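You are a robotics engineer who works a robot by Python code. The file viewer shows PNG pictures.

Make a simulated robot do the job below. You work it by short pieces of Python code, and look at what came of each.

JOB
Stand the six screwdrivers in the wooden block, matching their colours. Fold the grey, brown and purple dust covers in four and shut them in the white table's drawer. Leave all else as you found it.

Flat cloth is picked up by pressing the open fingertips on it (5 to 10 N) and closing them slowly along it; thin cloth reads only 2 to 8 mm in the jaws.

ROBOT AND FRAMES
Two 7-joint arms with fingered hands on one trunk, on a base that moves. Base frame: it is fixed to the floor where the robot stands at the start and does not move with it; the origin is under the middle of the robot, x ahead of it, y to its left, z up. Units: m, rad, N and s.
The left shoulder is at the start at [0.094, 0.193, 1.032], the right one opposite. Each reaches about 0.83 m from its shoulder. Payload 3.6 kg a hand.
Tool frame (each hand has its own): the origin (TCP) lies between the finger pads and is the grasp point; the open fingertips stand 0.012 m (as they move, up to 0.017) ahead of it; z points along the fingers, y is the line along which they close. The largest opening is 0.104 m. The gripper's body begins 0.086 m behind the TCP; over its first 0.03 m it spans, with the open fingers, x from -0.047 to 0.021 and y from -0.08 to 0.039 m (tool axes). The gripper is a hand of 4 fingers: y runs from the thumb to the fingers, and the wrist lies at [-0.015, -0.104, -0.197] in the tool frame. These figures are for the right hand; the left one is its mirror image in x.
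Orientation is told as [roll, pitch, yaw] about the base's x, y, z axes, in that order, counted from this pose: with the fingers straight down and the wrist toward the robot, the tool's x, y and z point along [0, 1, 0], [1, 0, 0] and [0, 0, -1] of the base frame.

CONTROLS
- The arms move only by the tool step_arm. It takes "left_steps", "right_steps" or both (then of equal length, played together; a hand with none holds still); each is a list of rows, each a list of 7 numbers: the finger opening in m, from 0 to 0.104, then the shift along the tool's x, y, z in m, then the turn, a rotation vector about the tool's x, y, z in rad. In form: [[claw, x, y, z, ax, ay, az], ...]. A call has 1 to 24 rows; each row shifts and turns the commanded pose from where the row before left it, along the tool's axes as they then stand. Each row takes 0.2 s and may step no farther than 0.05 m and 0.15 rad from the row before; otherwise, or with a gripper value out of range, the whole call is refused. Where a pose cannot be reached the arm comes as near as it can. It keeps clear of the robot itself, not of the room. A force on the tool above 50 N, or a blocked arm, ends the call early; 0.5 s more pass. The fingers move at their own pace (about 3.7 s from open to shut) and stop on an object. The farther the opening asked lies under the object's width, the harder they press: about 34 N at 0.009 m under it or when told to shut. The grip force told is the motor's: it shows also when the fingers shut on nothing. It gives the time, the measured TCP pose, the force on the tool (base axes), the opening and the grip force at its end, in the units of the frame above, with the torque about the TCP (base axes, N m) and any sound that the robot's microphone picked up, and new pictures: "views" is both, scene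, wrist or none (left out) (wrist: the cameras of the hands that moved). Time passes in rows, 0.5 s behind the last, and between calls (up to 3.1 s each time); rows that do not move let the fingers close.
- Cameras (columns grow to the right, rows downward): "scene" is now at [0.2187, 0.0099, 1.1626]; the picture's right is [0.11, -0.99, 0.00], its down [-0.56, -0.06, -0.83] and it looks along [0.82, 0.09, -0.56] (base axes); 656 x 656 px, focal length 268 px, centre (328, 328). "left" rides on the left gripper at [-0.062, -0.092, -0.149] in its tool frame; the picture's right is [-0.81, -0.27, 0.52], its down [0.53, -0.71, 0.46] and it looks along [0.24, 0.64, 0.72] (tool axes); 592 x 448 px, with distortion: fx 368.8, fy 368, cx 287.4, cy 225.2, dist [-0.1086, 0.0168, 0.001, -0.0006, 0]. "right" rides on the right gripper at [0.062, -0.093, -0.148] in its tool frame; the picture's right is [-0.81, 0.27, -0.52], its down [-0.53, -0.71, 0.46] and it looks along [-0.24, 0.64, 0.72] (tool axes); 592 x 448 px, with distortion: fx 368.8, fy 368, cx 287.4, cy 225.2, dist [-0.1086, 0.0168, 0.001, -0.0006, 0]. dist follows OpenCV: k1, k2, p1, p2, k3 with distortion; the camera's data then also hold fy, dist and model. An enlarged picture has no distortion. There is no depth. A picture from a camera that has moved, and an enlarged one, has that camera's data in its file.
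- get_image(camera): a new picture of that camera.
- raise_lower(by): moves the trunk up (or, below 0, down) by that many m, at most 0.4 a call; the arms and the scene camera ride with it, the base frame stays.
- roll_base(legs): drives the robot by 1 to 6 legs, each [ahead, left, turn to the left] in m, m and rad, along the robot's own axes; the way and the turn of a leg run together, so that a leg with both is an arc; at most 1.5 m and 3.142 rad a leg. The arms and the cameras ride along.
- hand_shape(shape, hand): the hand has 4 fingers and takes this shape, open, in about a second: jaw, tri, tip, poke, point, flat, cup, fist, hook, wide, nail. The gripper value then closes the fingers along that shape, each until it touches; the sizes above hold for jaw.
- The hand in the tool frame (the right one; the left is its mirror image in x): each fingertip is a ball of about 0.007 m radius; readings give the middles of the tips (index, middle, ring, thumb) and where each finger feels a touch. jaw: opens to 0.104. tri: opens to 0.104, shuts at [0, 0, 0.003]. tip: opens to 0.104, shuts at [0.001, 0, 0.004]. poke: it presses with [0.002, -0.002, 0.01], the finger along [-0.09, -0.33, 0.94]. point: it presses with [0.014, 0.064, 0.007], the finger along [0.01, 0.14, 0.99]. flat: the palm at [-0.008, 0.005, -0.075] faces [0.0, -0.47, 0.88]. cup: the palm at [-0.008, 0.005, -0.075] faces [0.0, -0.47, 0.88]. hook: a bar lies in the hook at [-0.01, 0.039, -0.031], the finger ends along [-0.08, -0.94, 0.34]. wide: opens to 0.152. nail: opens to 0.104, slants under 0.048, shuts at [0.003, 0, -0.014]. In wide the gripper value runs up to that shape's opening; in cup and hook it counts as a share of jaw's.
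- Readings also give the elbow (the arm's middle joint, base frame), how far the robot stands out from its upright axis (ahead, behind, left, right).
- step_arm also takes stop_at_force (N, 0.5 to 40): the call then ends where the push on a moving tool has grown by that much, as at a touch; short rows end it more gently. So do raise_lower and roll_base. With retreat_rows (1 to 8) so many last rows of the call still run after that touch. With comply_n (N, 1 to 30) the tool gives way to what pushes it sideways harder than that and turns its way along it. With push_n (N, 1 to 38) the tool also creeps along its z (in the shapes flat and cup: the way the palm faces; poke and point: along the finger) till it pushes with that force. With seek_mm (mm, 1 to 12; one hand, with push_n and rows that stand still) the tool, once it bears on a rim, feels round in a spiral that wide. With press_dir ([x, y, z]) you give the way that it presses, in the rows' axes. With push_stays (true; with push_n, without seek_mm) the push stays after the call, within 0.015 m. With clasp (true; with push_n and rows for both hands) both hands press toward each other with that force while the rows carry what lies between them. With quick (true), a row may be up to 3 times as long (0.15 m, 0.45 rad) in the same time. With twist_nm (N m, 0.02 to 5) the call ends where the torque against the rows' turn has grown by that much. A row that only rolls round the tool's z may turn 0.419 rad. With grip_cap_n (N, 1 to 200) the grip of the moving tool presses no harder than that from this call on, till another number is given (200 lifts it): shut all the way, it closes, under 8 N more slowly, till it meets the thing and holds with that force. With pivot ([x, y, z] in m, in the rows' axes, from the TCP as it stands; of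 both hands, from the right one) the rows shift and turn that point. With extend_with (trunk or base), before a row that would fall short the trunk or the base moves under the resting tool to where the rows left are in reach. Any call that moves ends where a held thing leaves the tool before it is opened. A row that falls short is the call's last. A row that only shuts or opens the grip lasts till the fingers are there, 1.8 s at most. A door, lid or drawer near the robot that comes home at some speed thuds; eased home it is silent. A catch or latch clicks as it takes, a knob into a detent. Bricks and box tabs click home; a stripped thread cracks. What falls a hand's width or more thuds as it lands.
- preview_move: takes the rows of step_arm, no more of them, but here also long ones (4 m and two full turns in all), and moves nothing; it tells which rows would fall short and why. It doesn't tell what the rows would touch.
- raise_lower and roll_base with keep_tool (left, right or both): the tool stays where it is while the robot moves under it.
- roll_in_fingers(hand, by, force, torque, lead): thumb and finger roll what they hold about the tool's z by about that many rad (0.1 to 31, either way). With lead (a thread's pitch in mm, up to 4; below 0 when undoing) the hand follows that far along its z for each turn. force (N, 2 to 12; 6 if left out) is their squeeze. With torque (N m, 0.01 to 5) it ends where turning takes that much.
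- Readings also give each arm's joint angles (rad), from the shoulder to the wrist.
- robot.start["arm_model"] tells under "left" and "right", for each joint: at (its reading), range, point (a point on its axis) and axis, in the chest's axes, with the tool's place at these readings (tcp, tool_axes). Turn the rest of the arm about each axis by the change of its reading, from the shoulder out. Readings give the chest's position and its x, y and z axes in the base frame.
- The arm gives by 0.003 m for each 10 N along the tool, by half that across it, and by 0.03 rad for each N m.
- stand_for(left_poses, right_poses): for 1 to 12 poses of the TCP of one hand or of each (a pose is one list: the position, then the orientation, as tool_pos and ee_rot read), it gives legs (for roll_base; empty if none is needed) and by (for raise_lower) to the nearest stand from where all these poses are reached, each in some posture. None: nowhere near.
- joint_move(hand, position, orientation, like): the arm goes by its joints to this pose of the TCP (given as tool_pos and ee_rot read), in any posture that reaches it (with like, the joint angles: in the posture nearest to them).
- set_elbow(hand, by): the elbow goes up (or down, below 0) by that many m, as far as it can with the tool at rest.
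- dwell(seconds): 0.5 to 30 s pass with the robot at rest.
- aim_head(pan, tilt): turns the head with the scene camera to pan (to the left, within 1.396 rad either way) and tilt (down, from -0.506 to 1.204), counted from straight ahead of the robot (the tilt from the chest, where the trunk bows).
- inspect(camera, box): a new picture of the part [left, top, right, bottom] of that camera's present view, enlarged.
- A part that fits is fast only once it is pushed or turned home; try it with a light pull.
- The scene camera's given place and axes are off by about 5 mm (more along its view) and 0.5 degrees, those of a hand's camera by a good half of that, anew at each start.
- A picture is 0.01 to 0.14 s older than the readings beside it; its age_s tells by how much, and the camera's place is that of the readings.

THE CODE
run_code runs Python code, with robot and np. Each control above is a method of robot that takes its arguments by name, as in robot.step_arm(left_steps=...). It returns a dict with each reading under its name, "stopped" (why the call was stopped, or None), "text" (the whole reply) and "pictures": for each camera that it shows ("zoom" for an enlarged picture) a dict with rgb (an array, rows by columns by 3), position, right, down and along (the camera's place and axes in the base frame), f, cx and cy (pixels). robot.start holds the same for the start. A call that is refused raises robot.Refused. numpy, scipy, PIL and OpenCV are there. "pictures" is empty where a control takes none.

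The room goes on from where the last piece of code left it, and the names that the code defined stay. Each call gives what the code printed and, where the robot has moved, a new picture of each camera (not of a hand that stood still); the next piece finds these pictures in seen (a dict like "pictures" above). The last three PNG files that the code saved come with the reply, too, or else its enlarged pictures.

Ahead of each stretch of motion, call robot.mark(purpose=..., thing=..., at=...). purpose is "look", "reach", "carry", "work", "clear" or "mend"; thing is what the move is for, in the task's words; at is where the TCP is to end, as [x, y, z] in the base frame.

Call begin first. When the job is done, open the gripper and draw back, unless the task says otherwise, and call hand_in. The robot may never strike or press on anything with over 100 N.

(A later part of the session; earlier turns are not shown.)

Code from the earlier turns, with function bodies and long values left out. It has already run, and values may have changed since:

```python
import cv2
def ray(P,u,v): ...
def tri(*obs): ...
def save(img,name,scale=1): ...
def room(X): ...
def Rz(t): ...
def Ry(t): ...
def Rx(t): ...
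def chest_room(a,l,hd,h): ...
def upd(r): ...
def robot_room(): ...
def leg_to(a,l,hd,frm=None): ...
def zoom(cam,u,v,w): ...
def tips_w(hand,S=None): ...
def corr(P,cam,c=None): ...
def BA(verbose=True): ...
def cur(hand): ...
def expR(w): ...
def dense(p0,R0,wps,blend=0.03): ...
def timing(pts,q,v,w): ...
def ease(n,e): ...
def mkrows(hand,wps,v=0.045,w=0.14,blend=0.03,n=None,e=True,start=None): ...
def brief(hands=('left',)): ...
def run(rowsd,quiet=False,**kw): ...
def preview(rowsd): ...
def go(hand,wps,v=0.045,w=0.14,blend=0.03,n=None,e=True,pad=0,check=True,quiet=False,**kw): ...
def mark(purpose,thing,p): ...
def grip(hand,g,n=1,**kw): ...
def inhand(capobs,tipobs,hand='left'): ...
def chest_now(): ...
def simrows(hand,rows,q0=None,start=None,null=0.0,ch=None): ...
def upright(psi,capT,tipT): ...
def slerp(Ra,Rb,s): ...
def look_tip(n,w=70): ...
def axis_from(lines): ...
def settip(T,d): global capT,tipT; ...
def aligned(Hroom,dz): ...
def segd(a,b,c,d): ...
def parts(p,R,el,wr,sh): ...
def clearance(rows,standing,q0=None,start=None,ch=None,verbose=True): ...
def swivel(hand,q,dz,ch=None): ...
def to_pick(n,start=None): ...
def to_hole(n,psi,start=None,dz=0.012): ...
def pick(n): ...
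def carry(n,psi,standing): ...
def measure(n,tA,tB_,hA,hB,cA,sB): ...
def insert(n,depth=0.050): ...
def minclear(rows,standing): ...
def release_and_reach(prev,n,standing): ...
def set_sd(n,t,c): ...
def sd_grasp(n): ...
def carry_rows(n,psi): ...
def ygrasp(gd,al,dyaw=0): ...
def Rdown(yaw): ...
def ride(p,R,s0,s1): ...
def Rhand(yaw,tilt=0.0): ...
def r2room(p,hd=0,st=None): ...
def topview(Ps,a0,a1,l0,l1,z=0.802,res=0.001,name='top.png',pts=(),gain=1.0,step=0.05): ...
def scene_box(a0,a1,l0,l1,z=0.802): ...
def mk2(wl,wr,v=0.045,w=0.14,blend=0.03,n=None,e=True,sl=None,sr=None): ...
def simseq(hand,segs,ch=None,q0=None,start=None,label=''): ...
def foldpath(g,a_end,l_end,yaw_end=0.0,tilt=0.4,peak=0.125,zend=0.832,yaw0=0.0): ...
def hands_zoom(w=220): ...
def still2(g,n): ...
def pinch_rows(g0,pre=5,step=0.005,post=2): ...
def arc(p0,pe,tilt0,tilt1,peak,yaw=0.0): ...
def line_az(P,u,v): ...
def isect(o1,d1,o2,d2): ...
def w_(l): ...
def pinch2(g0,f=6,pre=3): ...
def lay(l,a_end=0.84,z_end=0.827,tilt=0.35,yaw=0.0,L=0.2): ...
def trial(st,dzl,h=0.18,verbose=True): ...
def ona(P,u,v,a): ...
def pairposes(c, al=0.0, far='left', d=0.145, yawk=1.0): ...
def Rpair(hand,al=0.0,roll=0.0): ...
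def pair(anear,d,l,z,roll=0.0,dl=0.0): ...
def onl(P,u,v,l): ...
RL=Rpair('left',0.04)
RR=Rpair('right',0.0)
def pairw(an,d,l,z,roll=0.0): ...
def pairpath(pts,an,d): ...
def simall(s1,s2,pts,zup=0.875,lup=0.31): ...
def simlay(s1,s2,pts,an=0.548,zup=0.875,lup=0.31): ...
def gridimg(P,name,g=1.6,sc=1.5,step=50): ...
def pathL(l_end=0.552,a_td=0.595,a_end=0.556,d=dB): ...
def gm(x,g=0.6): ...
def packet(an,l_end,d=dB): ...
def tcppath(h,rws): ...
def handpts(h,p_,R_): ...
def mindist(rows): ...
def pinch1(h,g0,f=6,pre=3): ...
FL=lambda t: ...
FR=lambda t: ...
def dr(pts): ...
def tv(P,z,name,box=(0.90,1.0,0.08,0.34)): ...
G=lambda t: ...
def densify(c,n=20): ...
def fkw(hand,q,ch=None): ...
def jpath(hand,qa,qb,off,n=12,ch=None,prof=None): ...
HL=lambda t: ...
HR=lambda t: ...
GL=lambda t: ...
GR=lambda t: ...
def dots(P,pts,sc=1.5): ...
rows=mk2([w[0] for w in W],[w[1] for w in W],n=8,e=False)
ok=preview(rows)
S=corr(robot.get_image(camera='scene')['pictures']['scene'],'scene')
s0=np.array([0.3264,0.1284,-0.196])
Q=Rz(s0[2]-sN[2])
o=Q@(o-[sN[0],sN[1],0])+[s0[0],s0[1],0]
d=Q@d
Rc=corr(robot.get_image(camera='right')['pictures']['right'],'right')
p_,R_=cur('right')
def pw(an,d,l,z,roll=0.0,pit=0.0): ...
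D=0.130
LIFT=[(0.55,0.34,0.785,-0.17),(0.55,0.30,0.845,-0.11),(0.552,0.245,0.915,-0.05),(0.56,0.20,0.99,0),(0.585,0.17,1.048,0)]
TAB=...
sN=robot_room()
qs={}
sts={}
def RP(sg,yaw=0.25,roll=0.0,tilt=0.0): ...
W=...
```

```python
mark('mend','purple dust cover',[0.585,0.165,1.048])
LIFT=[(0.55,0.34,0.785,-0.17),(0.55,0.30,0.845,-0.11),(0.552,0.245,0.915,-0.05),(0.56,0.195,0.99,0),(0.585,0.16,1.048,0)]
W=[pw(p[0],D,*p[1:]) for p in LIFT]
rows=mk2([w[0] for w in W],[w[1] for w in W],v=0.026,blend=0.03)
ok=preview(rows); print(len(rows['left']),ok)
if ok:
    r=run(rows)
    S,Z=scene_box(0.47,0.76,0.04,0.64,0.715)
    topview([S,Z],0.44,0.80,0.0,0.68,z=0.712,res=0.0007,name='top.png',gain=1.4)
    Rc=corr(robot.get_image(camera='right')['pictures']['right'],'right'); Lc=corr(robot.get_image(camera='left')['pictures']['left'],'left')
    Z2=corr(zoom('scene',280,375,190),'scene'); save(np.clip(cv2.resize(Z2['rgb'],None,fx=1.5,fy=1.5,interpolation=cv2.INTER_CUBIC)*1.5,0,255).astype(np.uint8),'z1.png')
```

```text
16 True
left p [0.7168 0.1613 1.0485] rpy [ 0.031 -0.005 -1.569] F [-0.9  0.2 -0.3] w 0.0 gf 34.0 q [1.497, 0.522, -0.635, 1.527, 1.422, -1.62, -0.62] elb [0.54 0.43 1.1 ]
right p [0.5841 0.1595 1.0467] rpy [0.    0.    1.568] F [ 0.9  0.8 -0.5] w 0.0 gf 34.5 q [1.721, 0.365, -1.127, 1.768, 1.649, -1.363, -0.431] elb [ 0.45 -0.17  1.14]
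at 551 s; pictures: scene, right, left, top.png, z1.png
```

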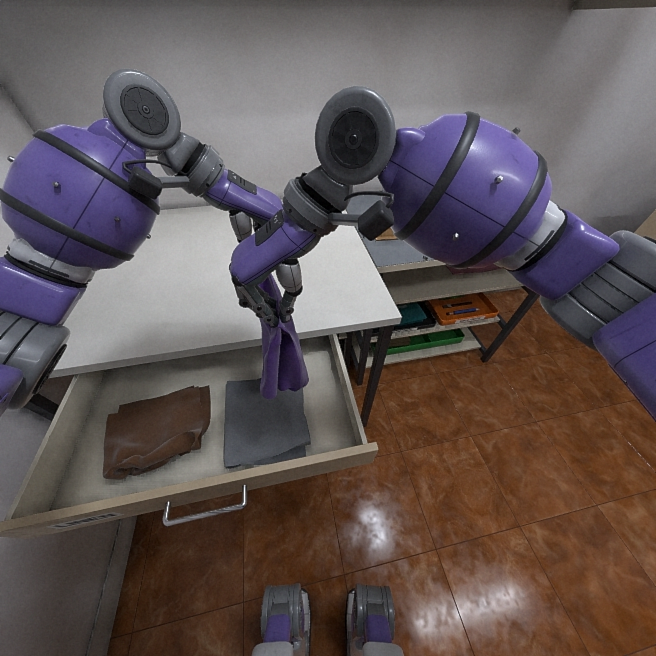

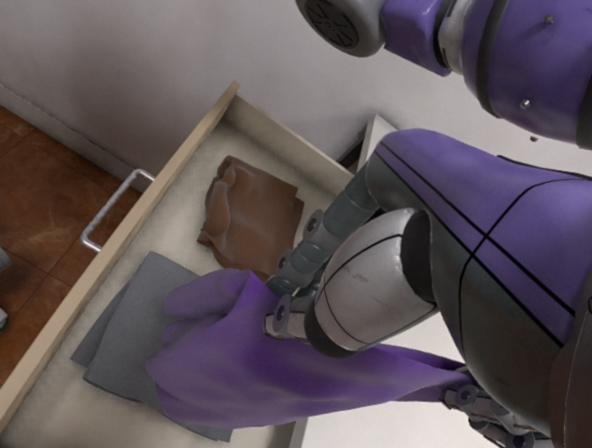

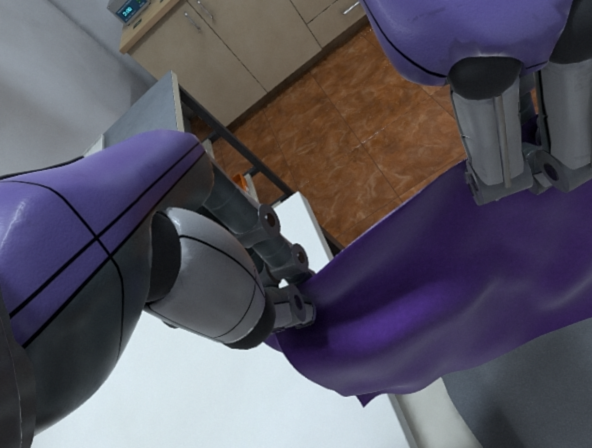

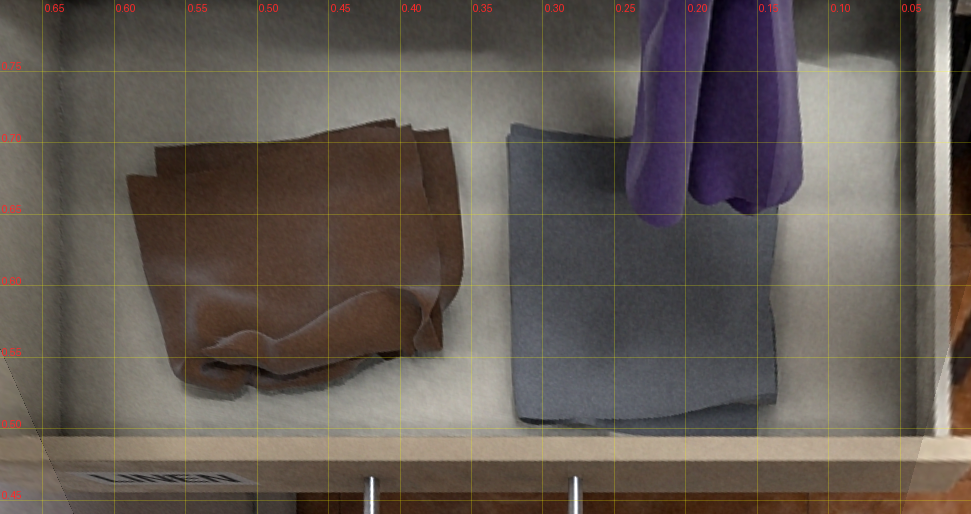

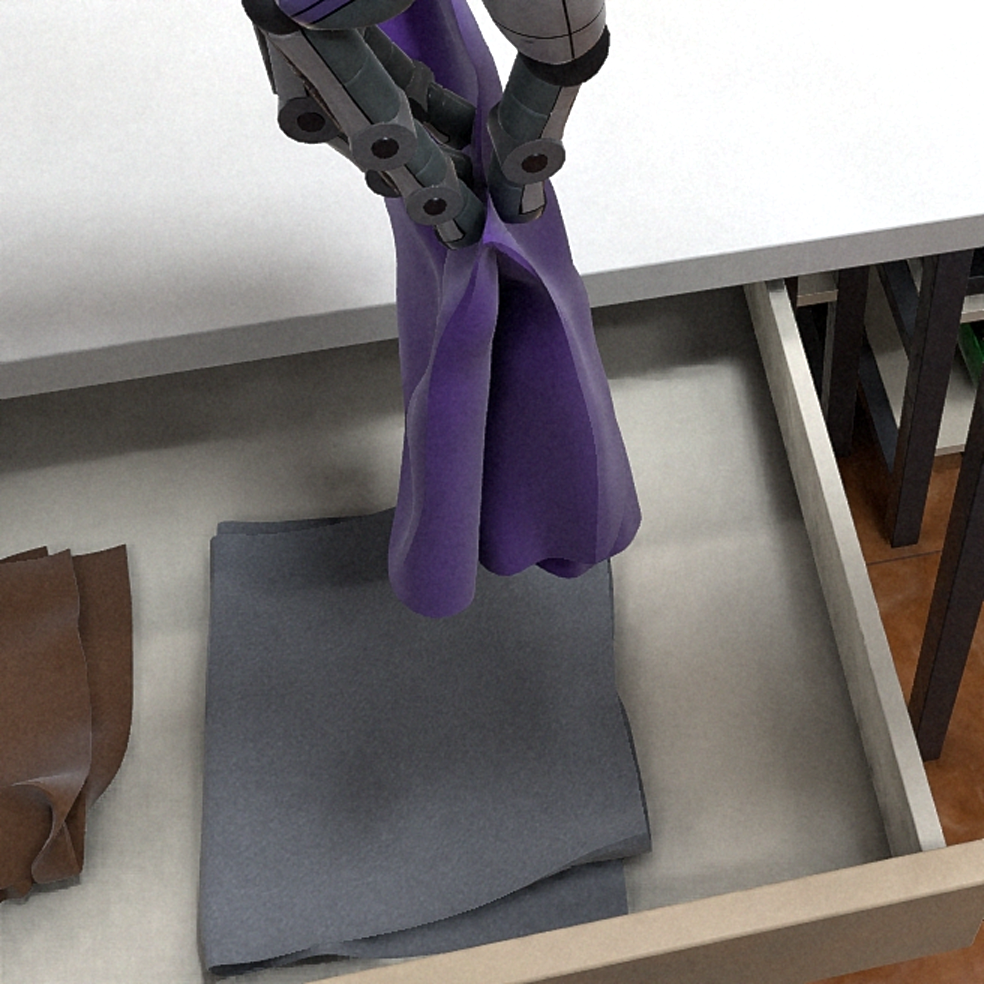

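```python
mark('mend','purple dust cover',[0.837,0.285,0.826])
r=upd(robot.roll_base(legs=[leg_to(0.338,0.18,-0.175)])); print(r['stopped'],robot_room()); brief(('left','right'))
TAB=[(0.855,0.095,1.044,0,0.1),(0.897,0.07,1.02,0,0.18),(0.888,0.066,0.993,0,0.17),(0.838,0.066,0.986,0,0.05),(0.824,0.085,0.975,-0.01),(0.825,0.126,0.961,-0.04),(0.828,0.17,0.933,-0.09),(0.831,0.216,0.89,-0.14),(0.835,0.257,0.848,-0.19),(0.837,0.285,0.826,-0.21)]
W=[pw(p[0],D,*p[1:]) for p in TAB]; wl=[w[0] for w in W]; wr=[w[1] for w in W]
simseq('left',[wl[:2],wl[2:]]); simseq('right',[wr[:2],wr[2:]])
rows=mk2(wl,wr,v=0.023,blend=0.02); print(len(rows['left']),preview(rows))
```

```text
None [ 0.3406  0.1784 -0.175 ]
left p [0.8959 0.1821 1.0479] rpy [ 0.031 -0.005 -1.546] F [-0.5  0.1 -0.7] w 0.0 gf 34.1 q [1.497, 0.522, -0.635, 1.531, 1.422, -1.618, -0.618] elb [0.71 0.45 1.1 ]
right p [0.7639 0.1775 1.0468] rpy [0.002 0.    1.59 ] F [0.4 0.3 0.1] w 0.0 gf 34.2 q [1.721, 0.363, -1.127, 1.768, 1.649, -1.363, -0.431] elb [ 0.64 -0.16  1.14]
 left [1.03 0.07 1.02] [ 1.8   0.05 -0.76  0.56  1.25 -1.3  -1.14] m 0.41 e 0.000 elb [0.74 0.3  1.17] l[0.30 0.43] zmin 1.11 wr [1.   0.17 1.22]
 left [0.97 0.28 0.83] [ 1.31  0.47 -0.53  0.69  1.56 -1.38 -1.6 ] m 0.47 e 0.000 elb [0.69 0.44 1.05] l[0.30 0.44] zmin 1.05 wr [0.97 0.43 1.  ]
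 right [0.9  0.07 1.02] [ 1.71  0.41 -1.07  1.32  1.65 -1.35 -1.  ] m 0.61 e 0.000 elb [ 0.63 -0.17  1.14] l[-0.18 -0.16] zmin 1.14 wr [ 0.88 -0.03  1.22]
 right [0.84 0.28 0.83] [ 1.53 -0.21 -1.4   0.86  1.36 -1.15 -0.78] m 0.19 e 0.000 elb [0.65 0.02 1.08] l[-0.19 0.02] zmin 1.08 wr [0.85 0.22 1.04]
25 True
at 553 s; pictures: scene, right, left
```

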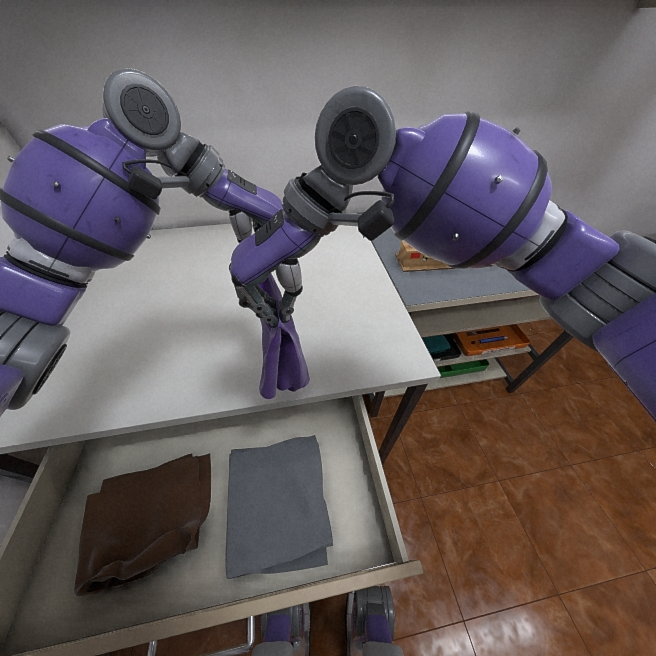

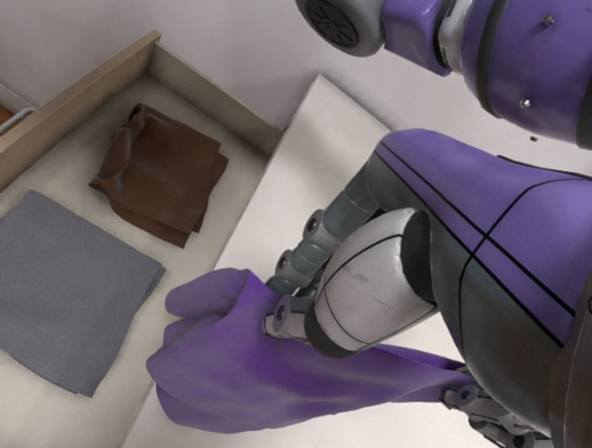

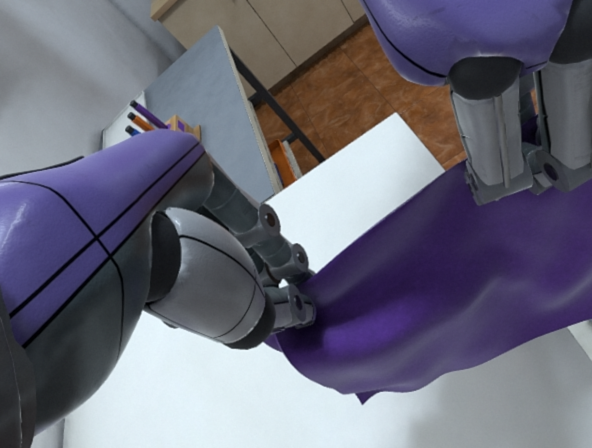

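```python
r=run(rows)
S,Z=scene_box(0.77,1.02,0.05,0.33); save(np.clip(cv2.resize(Z['rgb'],None,fx=1.4,fy=1.4,interpolation=cv2.INTER_CUBIC)*1.4,0,255).astype(np.uint8),'z1.png')
a=corr(zoom('left',370,235,400),'left'); save(np.clip(cv2.resize(a['rgb'],None,fx=1.8,fy=1.8,interpolation=cv2.INTER_CUBIC)*1.5,0,255).astype(np.uint8),'lz.png')
```

```text
left p [0.9664 0.2847 0.8268] rpy [ 0.037 -0.211 -1.567] F [-0.5  0.2  0. ] w 0.0 gf 33.9 q [1.304, 0.468, -0.52, 0.688, 1.553, -1.388, -1.597] elb [0.69 0.44 1.05]
right p [0.8374 0.2847 0.8264] rpy [0.002 0.208 1.566] F [0.4 0.8 0.6] w 0.0 gf 34.1 q [1.587, -0.201, -1.508, 0.853, 1.478, -1.087, -0.766] elb [0.65 0.02 1.1 ]
at 561 s; pictures: scene, right, left, z1.png, lz.png
```

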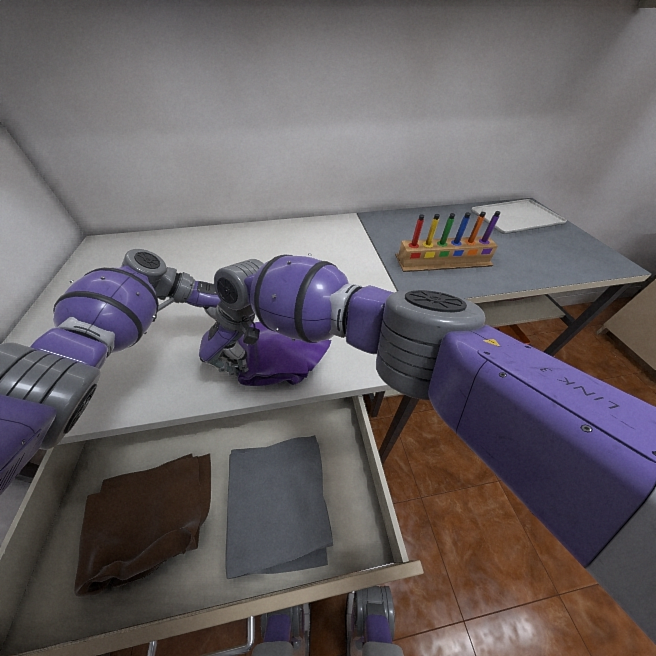

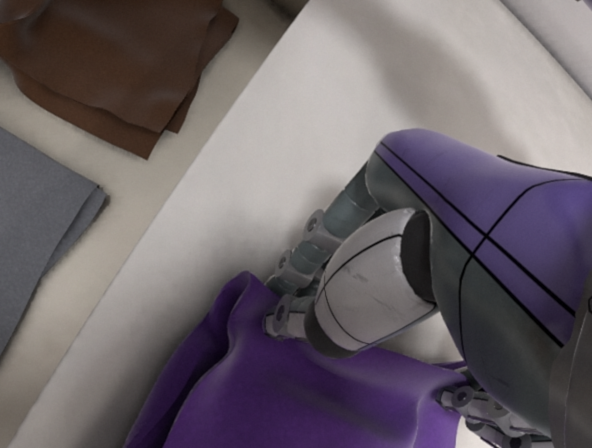

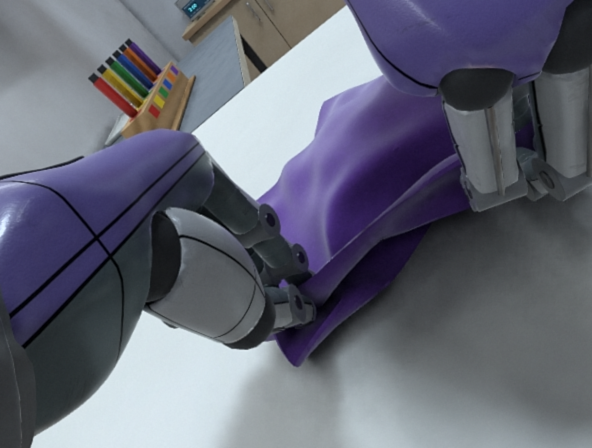

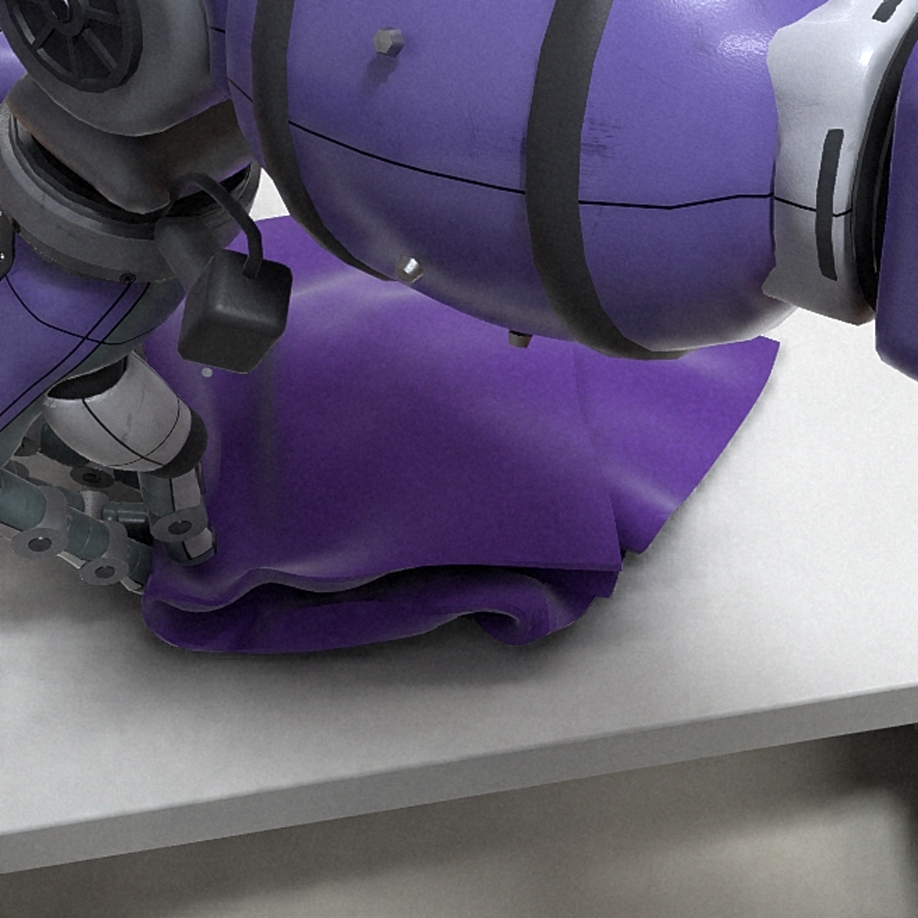

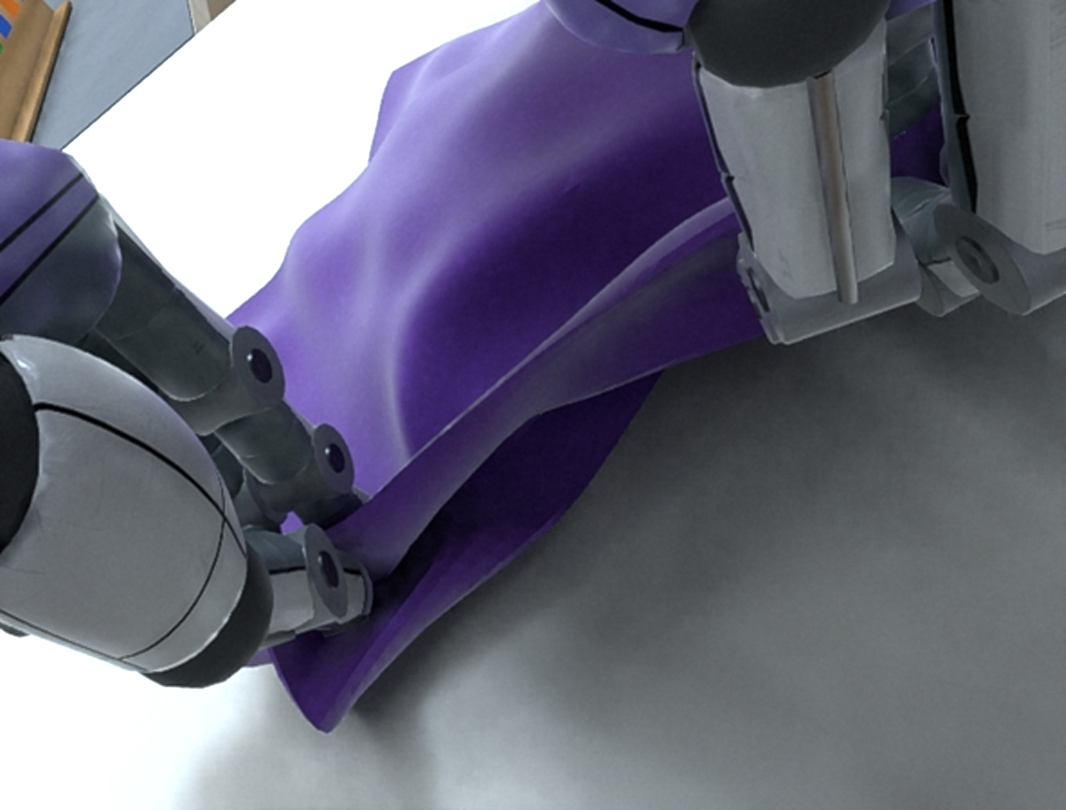

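```python
W=[pw(0.837,0.131,0.304,0.826,-0.24),pw(0.836,0.131,0.322,0.823,-0.27)]; wl=[w[0] for w in W]; wr=[w[1] for w in W]
simseq('left',[wl]); simseq('right',[wr])
rows=mk2(wl,wr,v=0.011,blend=0.01); ok=preview(rows); print(len(rows['left']),ok)
if ok:
    r=run(rows)
    S,Z=scene_box(0.77,1.02,0.08,0.36); save(np.clip(cv2.resize(Z['rgb'],None,fx=1.4,fy=1.4,interpolation=cv2.INTER_CUBIC)*1.4,0,255).astype(np.uint8),'z1.png')
    topview([S,Z],0.76,1.0,0.06,0.38,z=0.808,res=0.0004,name='top.png',gain=1.6,step=0.02)
```

```text
left [0.97 0.32 0.82] [ 1.36  0.48 -0.49  0.47  1.6  -1.46 -1.79] m 0.43 e 0.000 elb [0.7  0.44 1.07] l[0.44 0.44] zmin 1.07 wr [0.97 0.48 0.99]
 right [0.84 0.32 0.82] [ 1.59 -0.4  -1.53  0.56  1.48 -1.11 -0.83] m 0.00 e 0.012 elb [0.64 0.08 1.11] l[0.08 0.08] zmin 1.11 wr [0.86 0.27 1.04]
5 True
left p [0.9673 0.3222 0.8233] rpy [ 0.045 -0.267 -1.574] F [-1.8 -0.2  0.3] w 0.0 gf 33.6 q [1.36, 0.475, -0.476, 0.476, 1.595, -1.457, -1.787] elb [0.7  0.44 1.06]
right p [0.8349 0.3217 0.8233] rpy [-0.004  0.267  1.575] F [1.9 0.9 1. ] w 0.0 gf 33.3 q [1.588, -0.407, -1.515, 0.588, 1.461, -1.11, -0.822] elb [0.64 0.08 1.1 ]
at 562 s; pictures: scene, right, left, z1.png, top.png
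```

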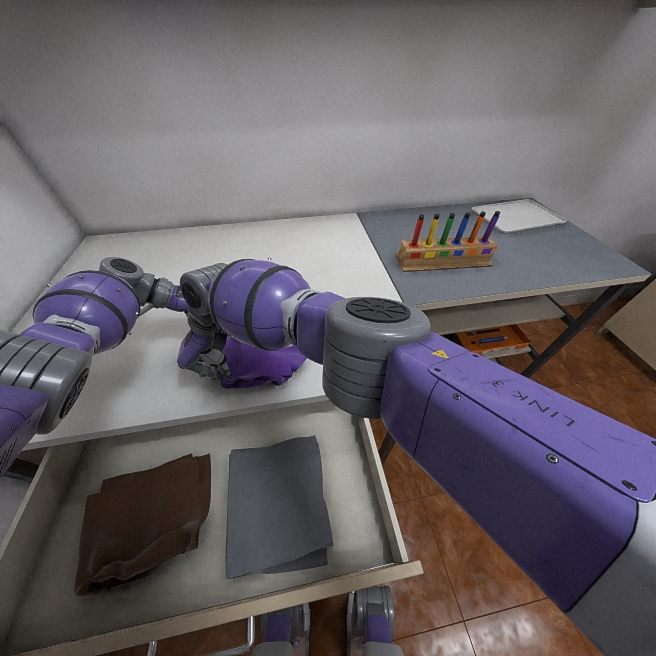

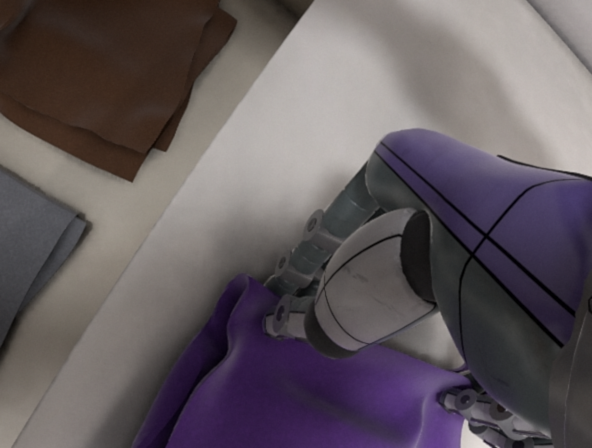

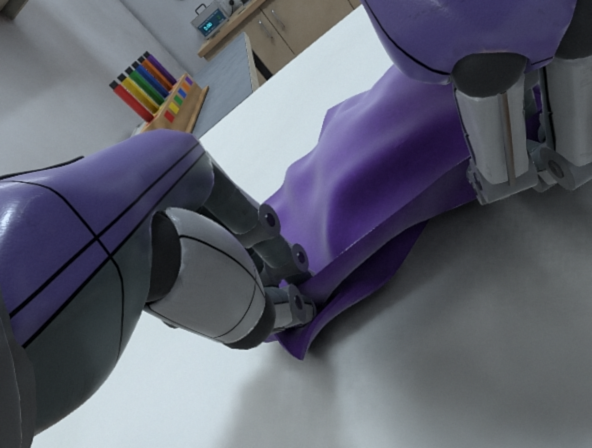

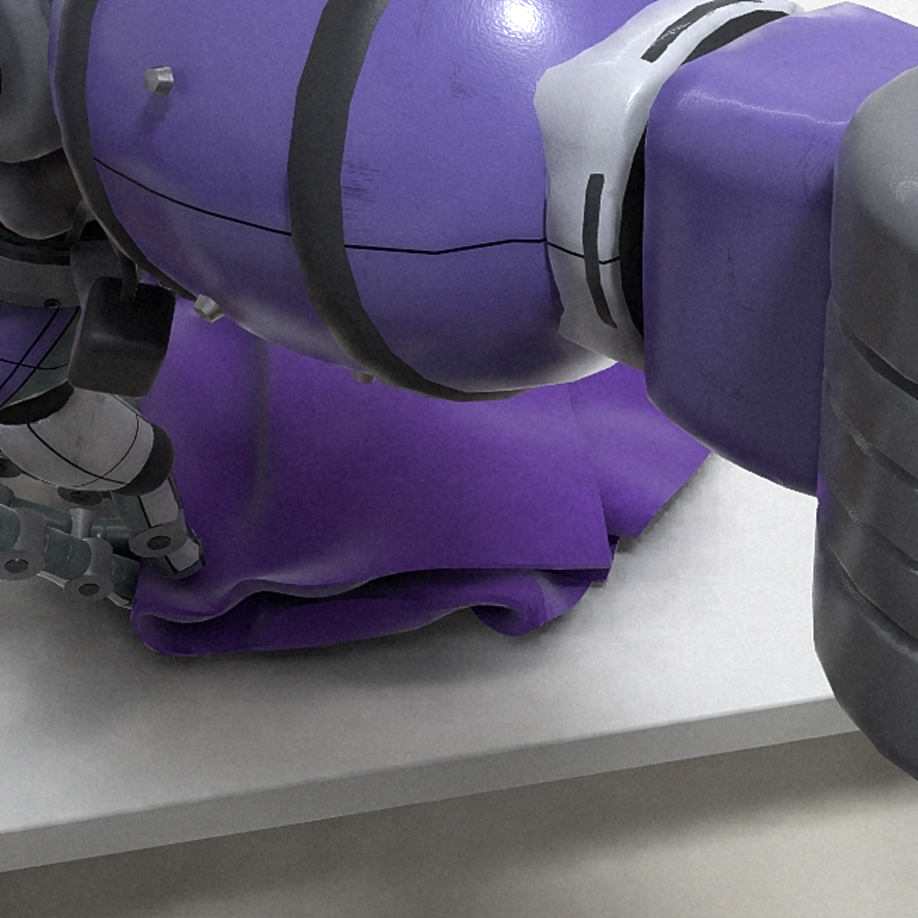

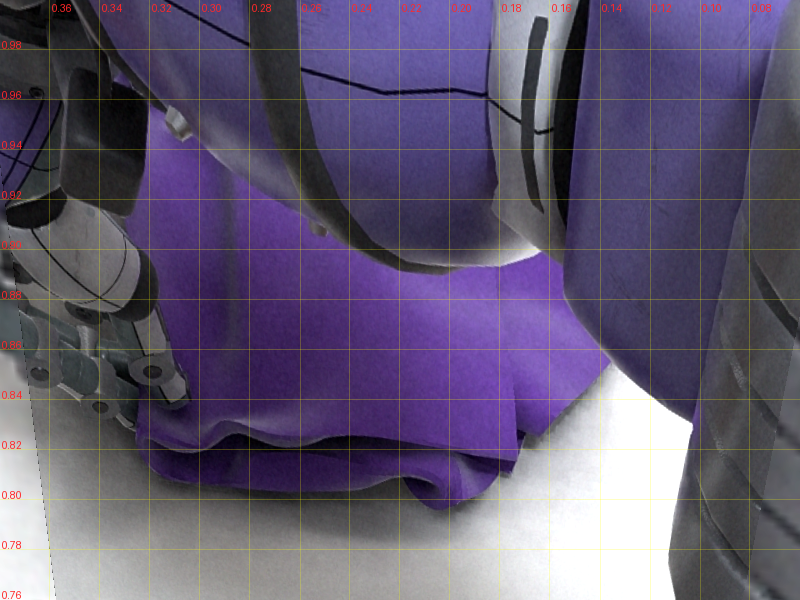

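```python
pl,Rl_=cur('left'); pr,Rr_=cur('right')
wl=[(pl+[0,0.008,0.04],Rl_,0.036),(np.array([0.91,0.36,0.90]),Rhand(-1.1),0.03),(np.array([0.84,0.385,0.90]),RP(1,0.45,0.1))]
wr=[(pr+[0,-0.002,0.04],Rx(-0.2)@RR,0.036),(np.array([0.83,0.23,0.90]),Rhand(1.1),0.03),(np.array([0.82,0.125,0.90]),RP(-1,0.45,0.1))]
simseq('left',[wl]); simseq('right',[wr])
rows=mk2(wl,wr,v=0.032,blend=0.02); ok=preview(rows); print(len(rows['left']),ok,mindist(rows))
if ok:
    mark('mend','purple dust cover',[0.82,0.125,0.90])
    run(still2(0.036,1),quiet=True)
    rows=mk2(wl,wr,v=0.032,blend=0.02); r=run(rows)
    S,Z=scene_box(0.77,1.02,0.08,0.36); save(np.clip(cv2.resize(Z['rgb'],None,fx=1.4,fy=1.4,interpolation=cv2.INTER_CUBIC)*1.4,0,255).astype(np.uint8),'z1.png')
    topview([S,Z],0.76,1.04,0.06,0.40,z=0.808,res=0.0004,name='top.png',gain=1.6,step=0.02)
```

```text
left [0.84 0.38 0.9 ] [ 0.45  1.15 -0.18  2.07  1.02 -0.96  0.31] m 0.44 e 0.000 elb [0.52 0.63 1.08] l[0.46 0.63] zmin 1.04 wr [0.75 0.46 1.09]
 right [0.82 0.12 0.9 ] [ 1.5   0.56 -1.39  1.92  0.74 -1.06  0.82] m 0.08 e 0.000 elb [ 0.59 -0.2   1.09] l[-0.20 0.06] zmin 1.09 wr [0.73 0.05 1.09]
12 True [0.102, 0.101, 0.089, 0.08, 0.088, 0.102, 0.117, 0.141, 0.169, 0.201, 0.224, 0.236]
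left p [0.8404 0.3857 0.8996] rpy [-0.089 -0.047 -0.454] F [ 0.3  0.4 -0.1] w 0.0304 gf 0.1 q [0.452, 1.166, -0.192, 2.07, 1.028, -0.942, 0.316] elb [0.52 0.63 1.08]
right p [0.82   0.1259 0.9008] rpy [ 0.08  -0.044  0.445] F [ 0.1  0.7 -0.2] w 0.0304 gf 0.0 q [1.559, 0.557, -1.45, 1.929, 0.74, -1.042, 0.867] elb [ 0.59 -0.21  1.1 ]
at 568 s; pictures: scene, right, left, z1.png, top.png
```

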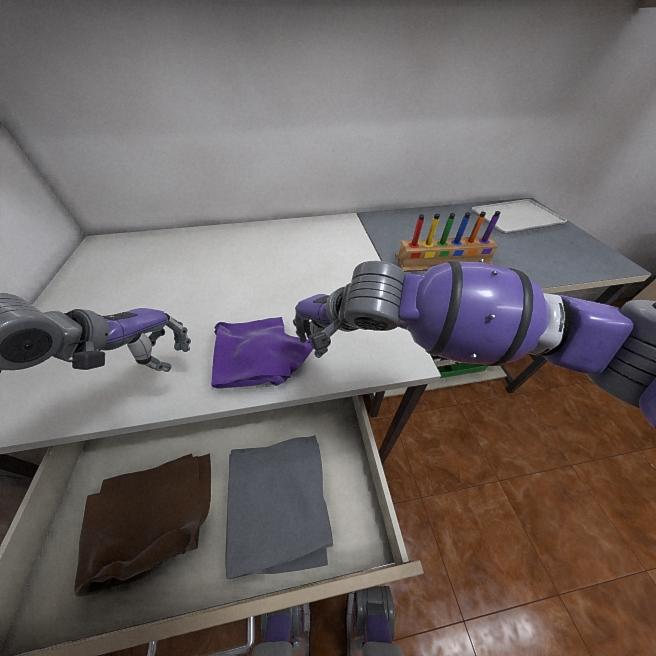

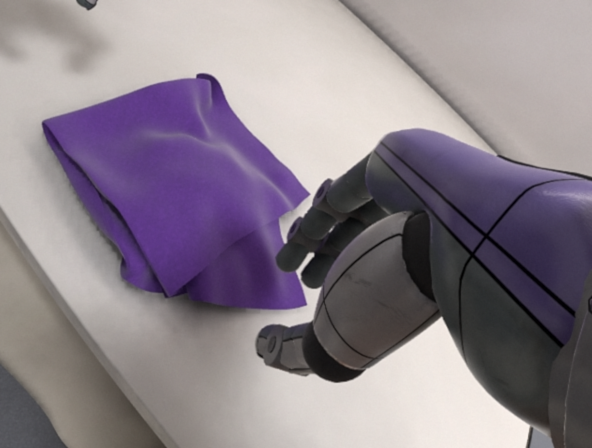

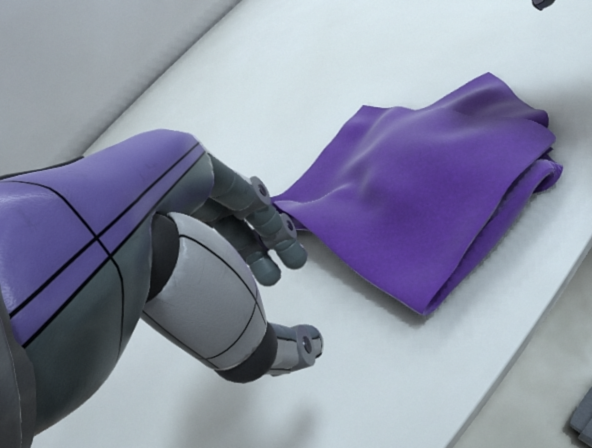

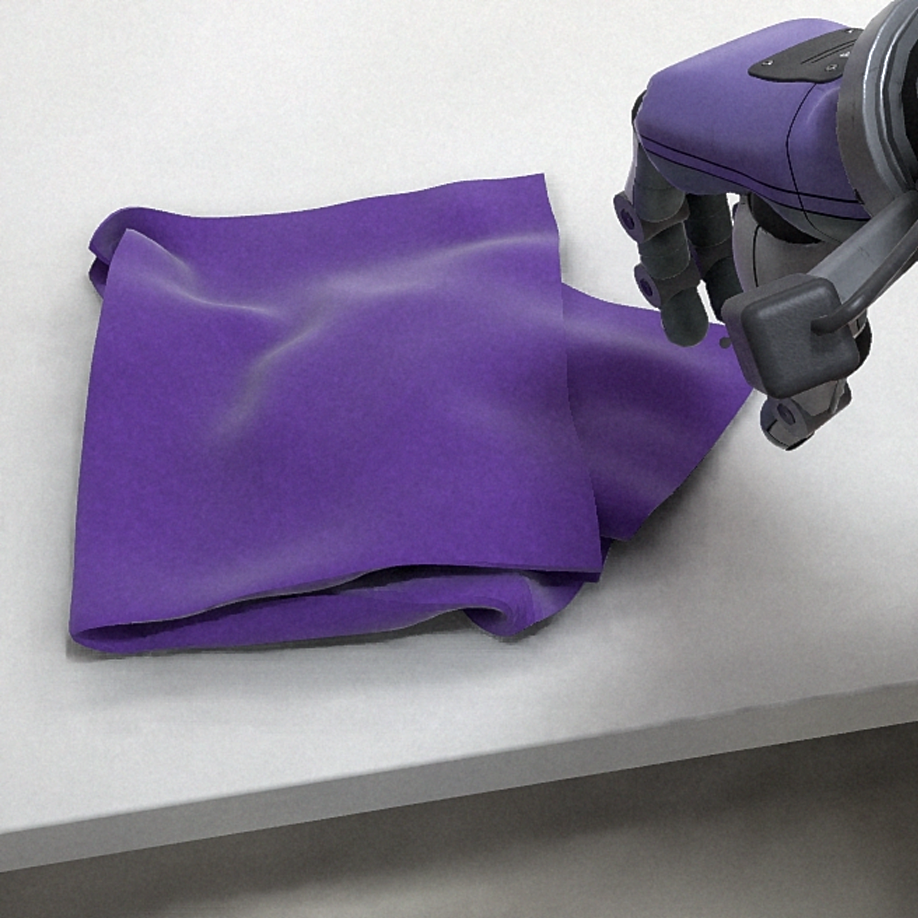

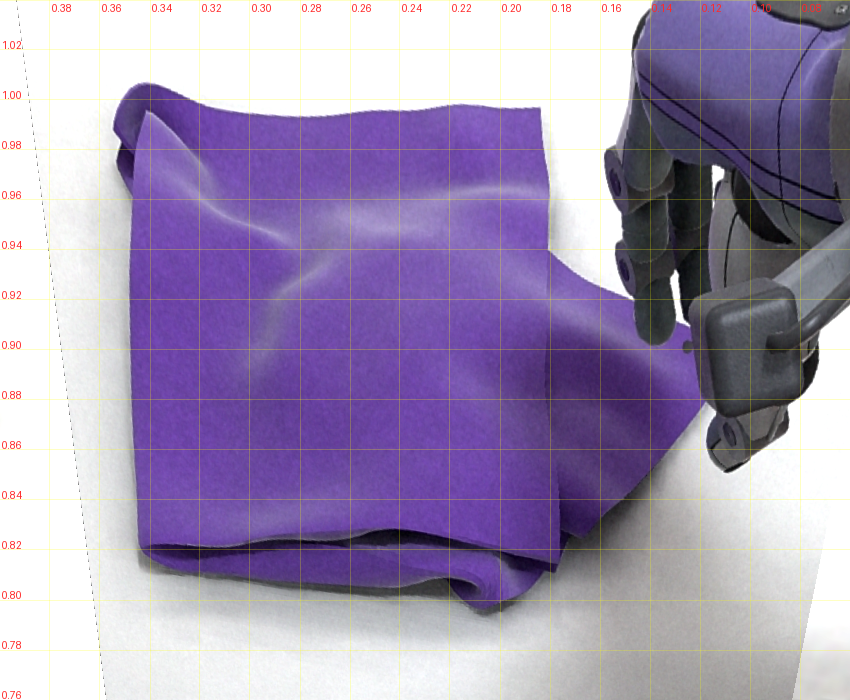

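```python
A_=corr(zoom('right',165,265,170),'right'); B_=corr(zoom('left',510,190,160),'left'); C_=corr(zoom('scene',275,378,45),'scene')
save(np.hstack([gm(A_['rgb'],0.6)[:446],gm(B_['rgb'],0.6)[:446]]),'z1.png',1.4)
save(gm(C_['rgb'],0.6),'z2.png',1.4)
D_=corr(zoom('right',180,190,330),'right'); save(gm(D_['rgb'],0.7),'z3.png',1.8)
```

```text
at 568 s; pictures: z1.png, z2.png, z3.png
```

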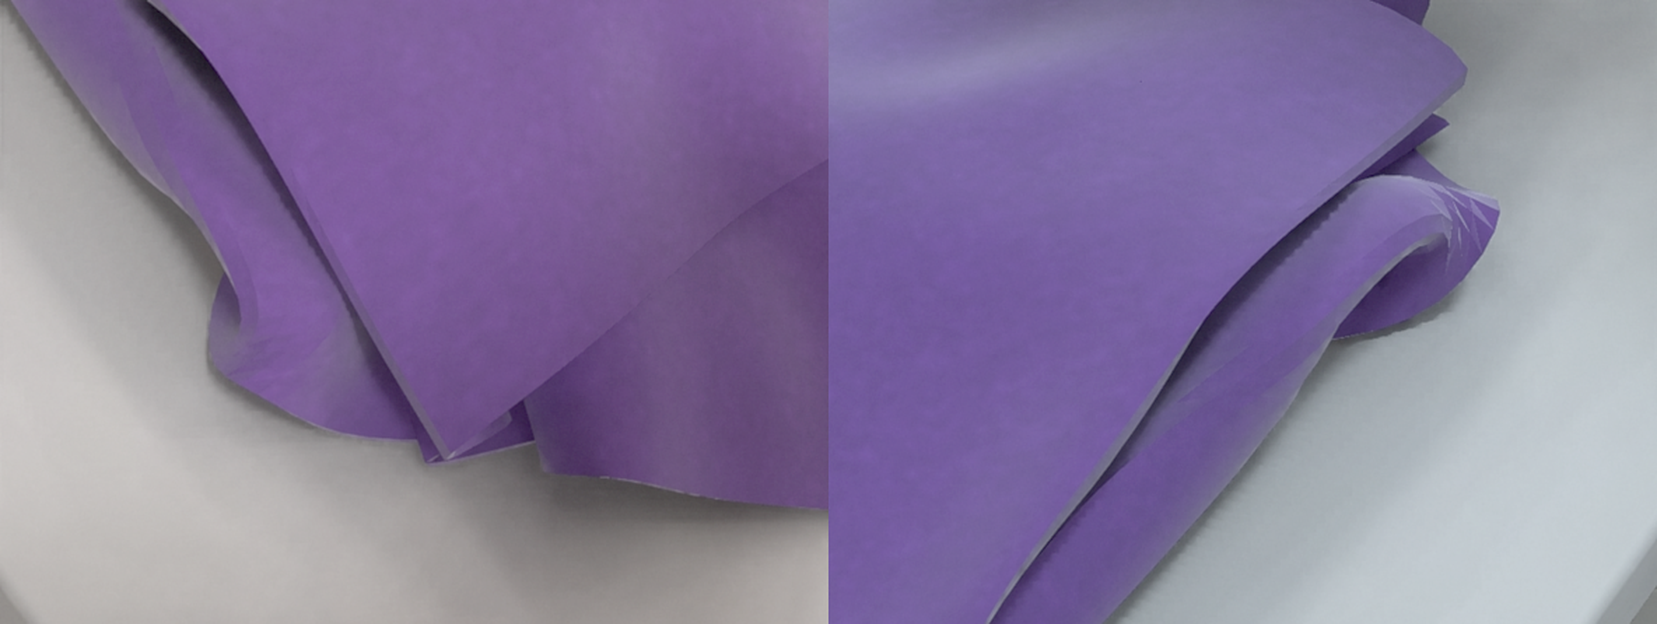

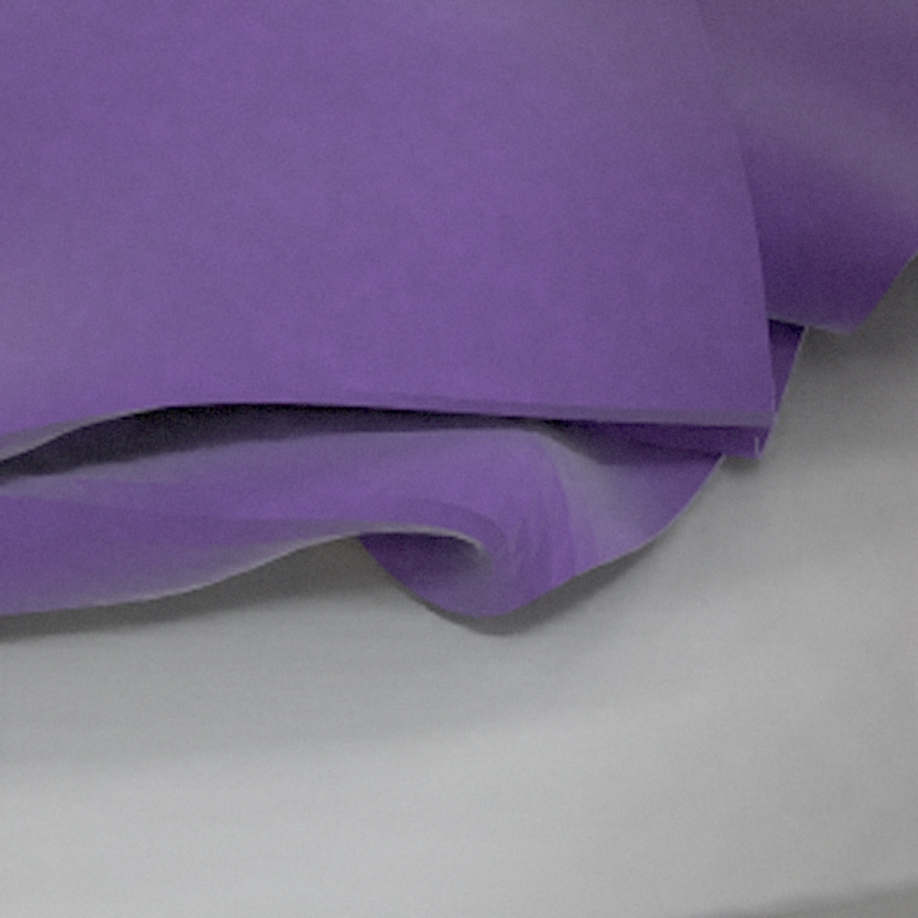

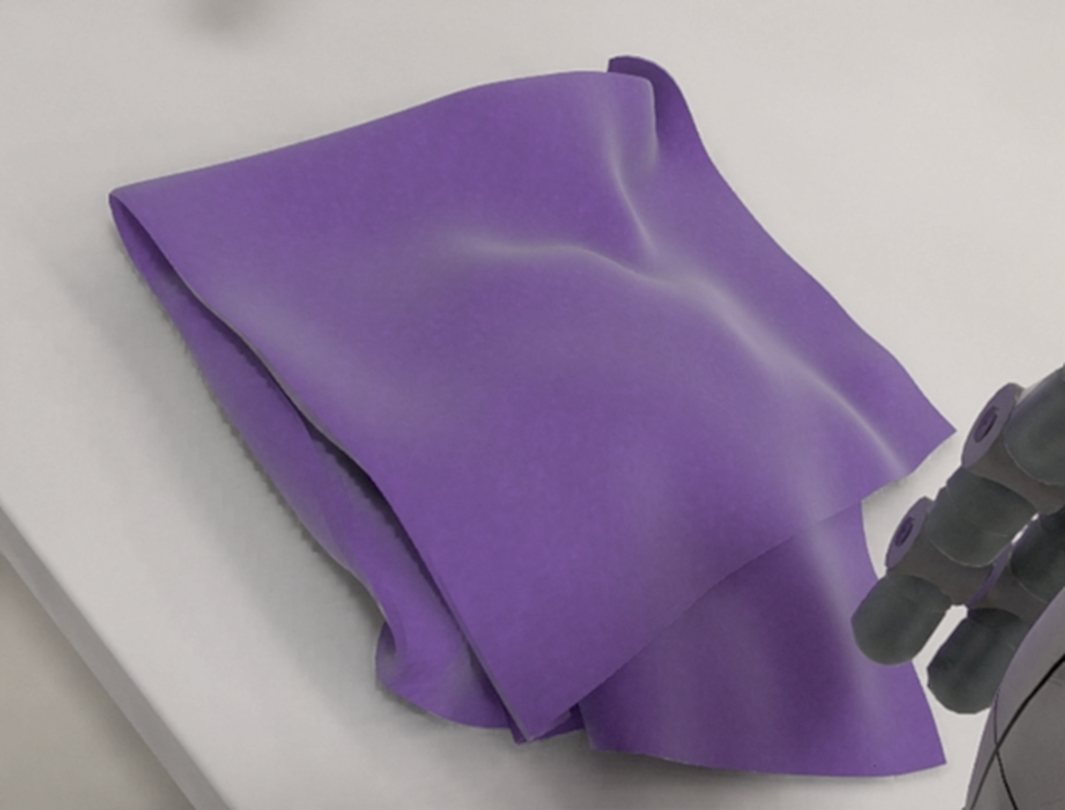

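```python
k=1.4
for nm,o in {'T top':[(A_,447/k,458/k),(C_,775/k,412/k)],'T low':[(A_,428/k,462/k),(C_,762/k,458/k),(B_,(1448-829)/k,124/k)],'pleat tip':[(A_,545/k,473/k),(C_,857/k,332/k)],'curl tip':[(A_,210/k,360/k),(C_,495/k,617/k)],'arch in':[(A_,245/k,330/k),(C_,485/k,552/k)]}.items():
    X,e=tri(*o); print(nm,room(X).round(4),e)
Lc=corr(robot.get_image(camera='left')['pictures']['left'],'left')
X,e=tri((D_,110/1.8,197/1.8),(Lc,426,316),(Z,72/1.4,635/1.4)); print('C',room(X).round(4),e)
X,e=tri((D_,945/1.8,763/1.8),(Lc,489,72)); print('inner corner',room(X).round(4),e)
X,e=tri((D_,956/1.8,432/1.8),(Lc,363,105),(Z,544/1.4,174/1.4)); print('outer far corner',room(X).round(4),e)
# near edges of both halves, by matching curves between the scene and right cameras
def curve3(P1,pts1,P2,pts2):
    out=[]; P2d=np.concatenate([np.linspace(pts2[i],pts2[i+1],40) for i in range(len(pts2)-1)])
    for u,v in pts1:
        best=min(((tri((P1,u,v),(P2,*q))) for q in P2d[::2]),key=lambda t:np.max(t[1])); out.append(room(best[0]).round(3))
    return out
print('T edge',curve3(C_,np.array([(0,445),(170,405),(370,400),(560,408),(700,412)])/k,A_,np.array([(150,0),(205,50),(260,135),(330,280),(440,450)])/k))
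print('B edge',curve3(C_,np.array([(0,612),(170,597),(300,548),(400,530)])/k,A_,np.array([(0,5),(70,110),(125,170),(185,215),(225,275),(243,330)])/k))
```

```text
T top [0.806  0.1753 0.8244] [0.0, 0.0]
T low [0.8123 0.1794 0.8048] [0.0011, 0.0011, 0.0004]
pleat tip [0.8168 0.1662 0.8208] [0.0003, 0.0003]
curl tip [0.7934 0.2071 0.8134] [0.0002, 0.0002]
arch in [0.7978 0.2069 0.8188] [0.0001, 0.0001]
C [0.8117 0.3394 0.82  ] [0.0002, 0.0015, 0.0016]
inner corner [0.9021 0.1093 0.8029] [0.0003, 0.0003]
outer far corner [1.0004 0.1851 0.8035] [0.0012, 0.0003, 0.0011]
T edge [array([0.814, 0.255, 0.826]), array([0.81 , 0.236, 0.837]), array([0.805, 0.215, 0.84 ]), array([0.802, 0.197, 0.837]), array([0.806, 0.183, 0.827])]
B edge [array([0.797, 0.256, 0.823]), array([0.798, 0.24 , 0.819]), array([0.799, 0.225, 0.824]), array([0.797, 0.215, 0.827])]
at 568 s; pictures: none, as the robot has not moved
```

```python
Rf=Rhand(0.45,0.0)
w1=[(np.array([0.885,0.135,0.86]),Rf,0.0),(np.array([0.893,0.139,0.8185]),Rf)]
q,st=simseq('right',[w1,[(np.array([0.971,0.157,0.815]),Rf)]])
mark('mend','purple dust cover',[0.971,0.157,0.815])
r=go('right',w1,v=0.025,blend=0.015,quiet=True)
p_,R_=cur('right'); d=R_.T@np.array([0.078,0.018,0])/7
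rw=[[0.0,0,0,0,0,0,0]]*2+[[0.0]+d.tolist()+[0,0,0]]*7
r=run({'right':rw},push_n=3); print(r.get('right_touch'))
S,Z=scene_box(0.77,1.02,0.08,0.36); save(np.clip(cv2.resize(Z['rgb'],None,fx=1.4,fy=1.4,interpolation=cv2.INTER_CUBIC)*1.4,0,255).astype(np.uint8),'z1.png')
```

```text
right [0.89 0.14 0.82] [ 1.52  0.31 -1.53  1.43  0.74 -0.87  0.69] m 0.72 e 0.000 elb [ 0.62 -0.14  1.07] l[-0.18 -0.14] zmin 1.07 wr [0.81 0.08 1.02]
 right [0.97 0.16 0.82] [ 1.58  0.05 -1.51  0.89  1.   -0.72  0.36] m 0.45 e 0.000 elb [ 0.65 -0.06  1.09] l[-0.10 -0.06] zmin 1.08 wr [0.88 0.1  1.01]
right p [0.9701 0.1581 0.8137] rpy [0.005 0.002 0.456] F [-0.6  0.1  3.2] w 0.0 gf 33.9 q [1.559, 0.045, -1.471, 0.883, 0.988, -0.733, 0.332] elb [ 0.65 -0.06  1.08]
None
at 572 s; pictures: scene, right, z1.png
```

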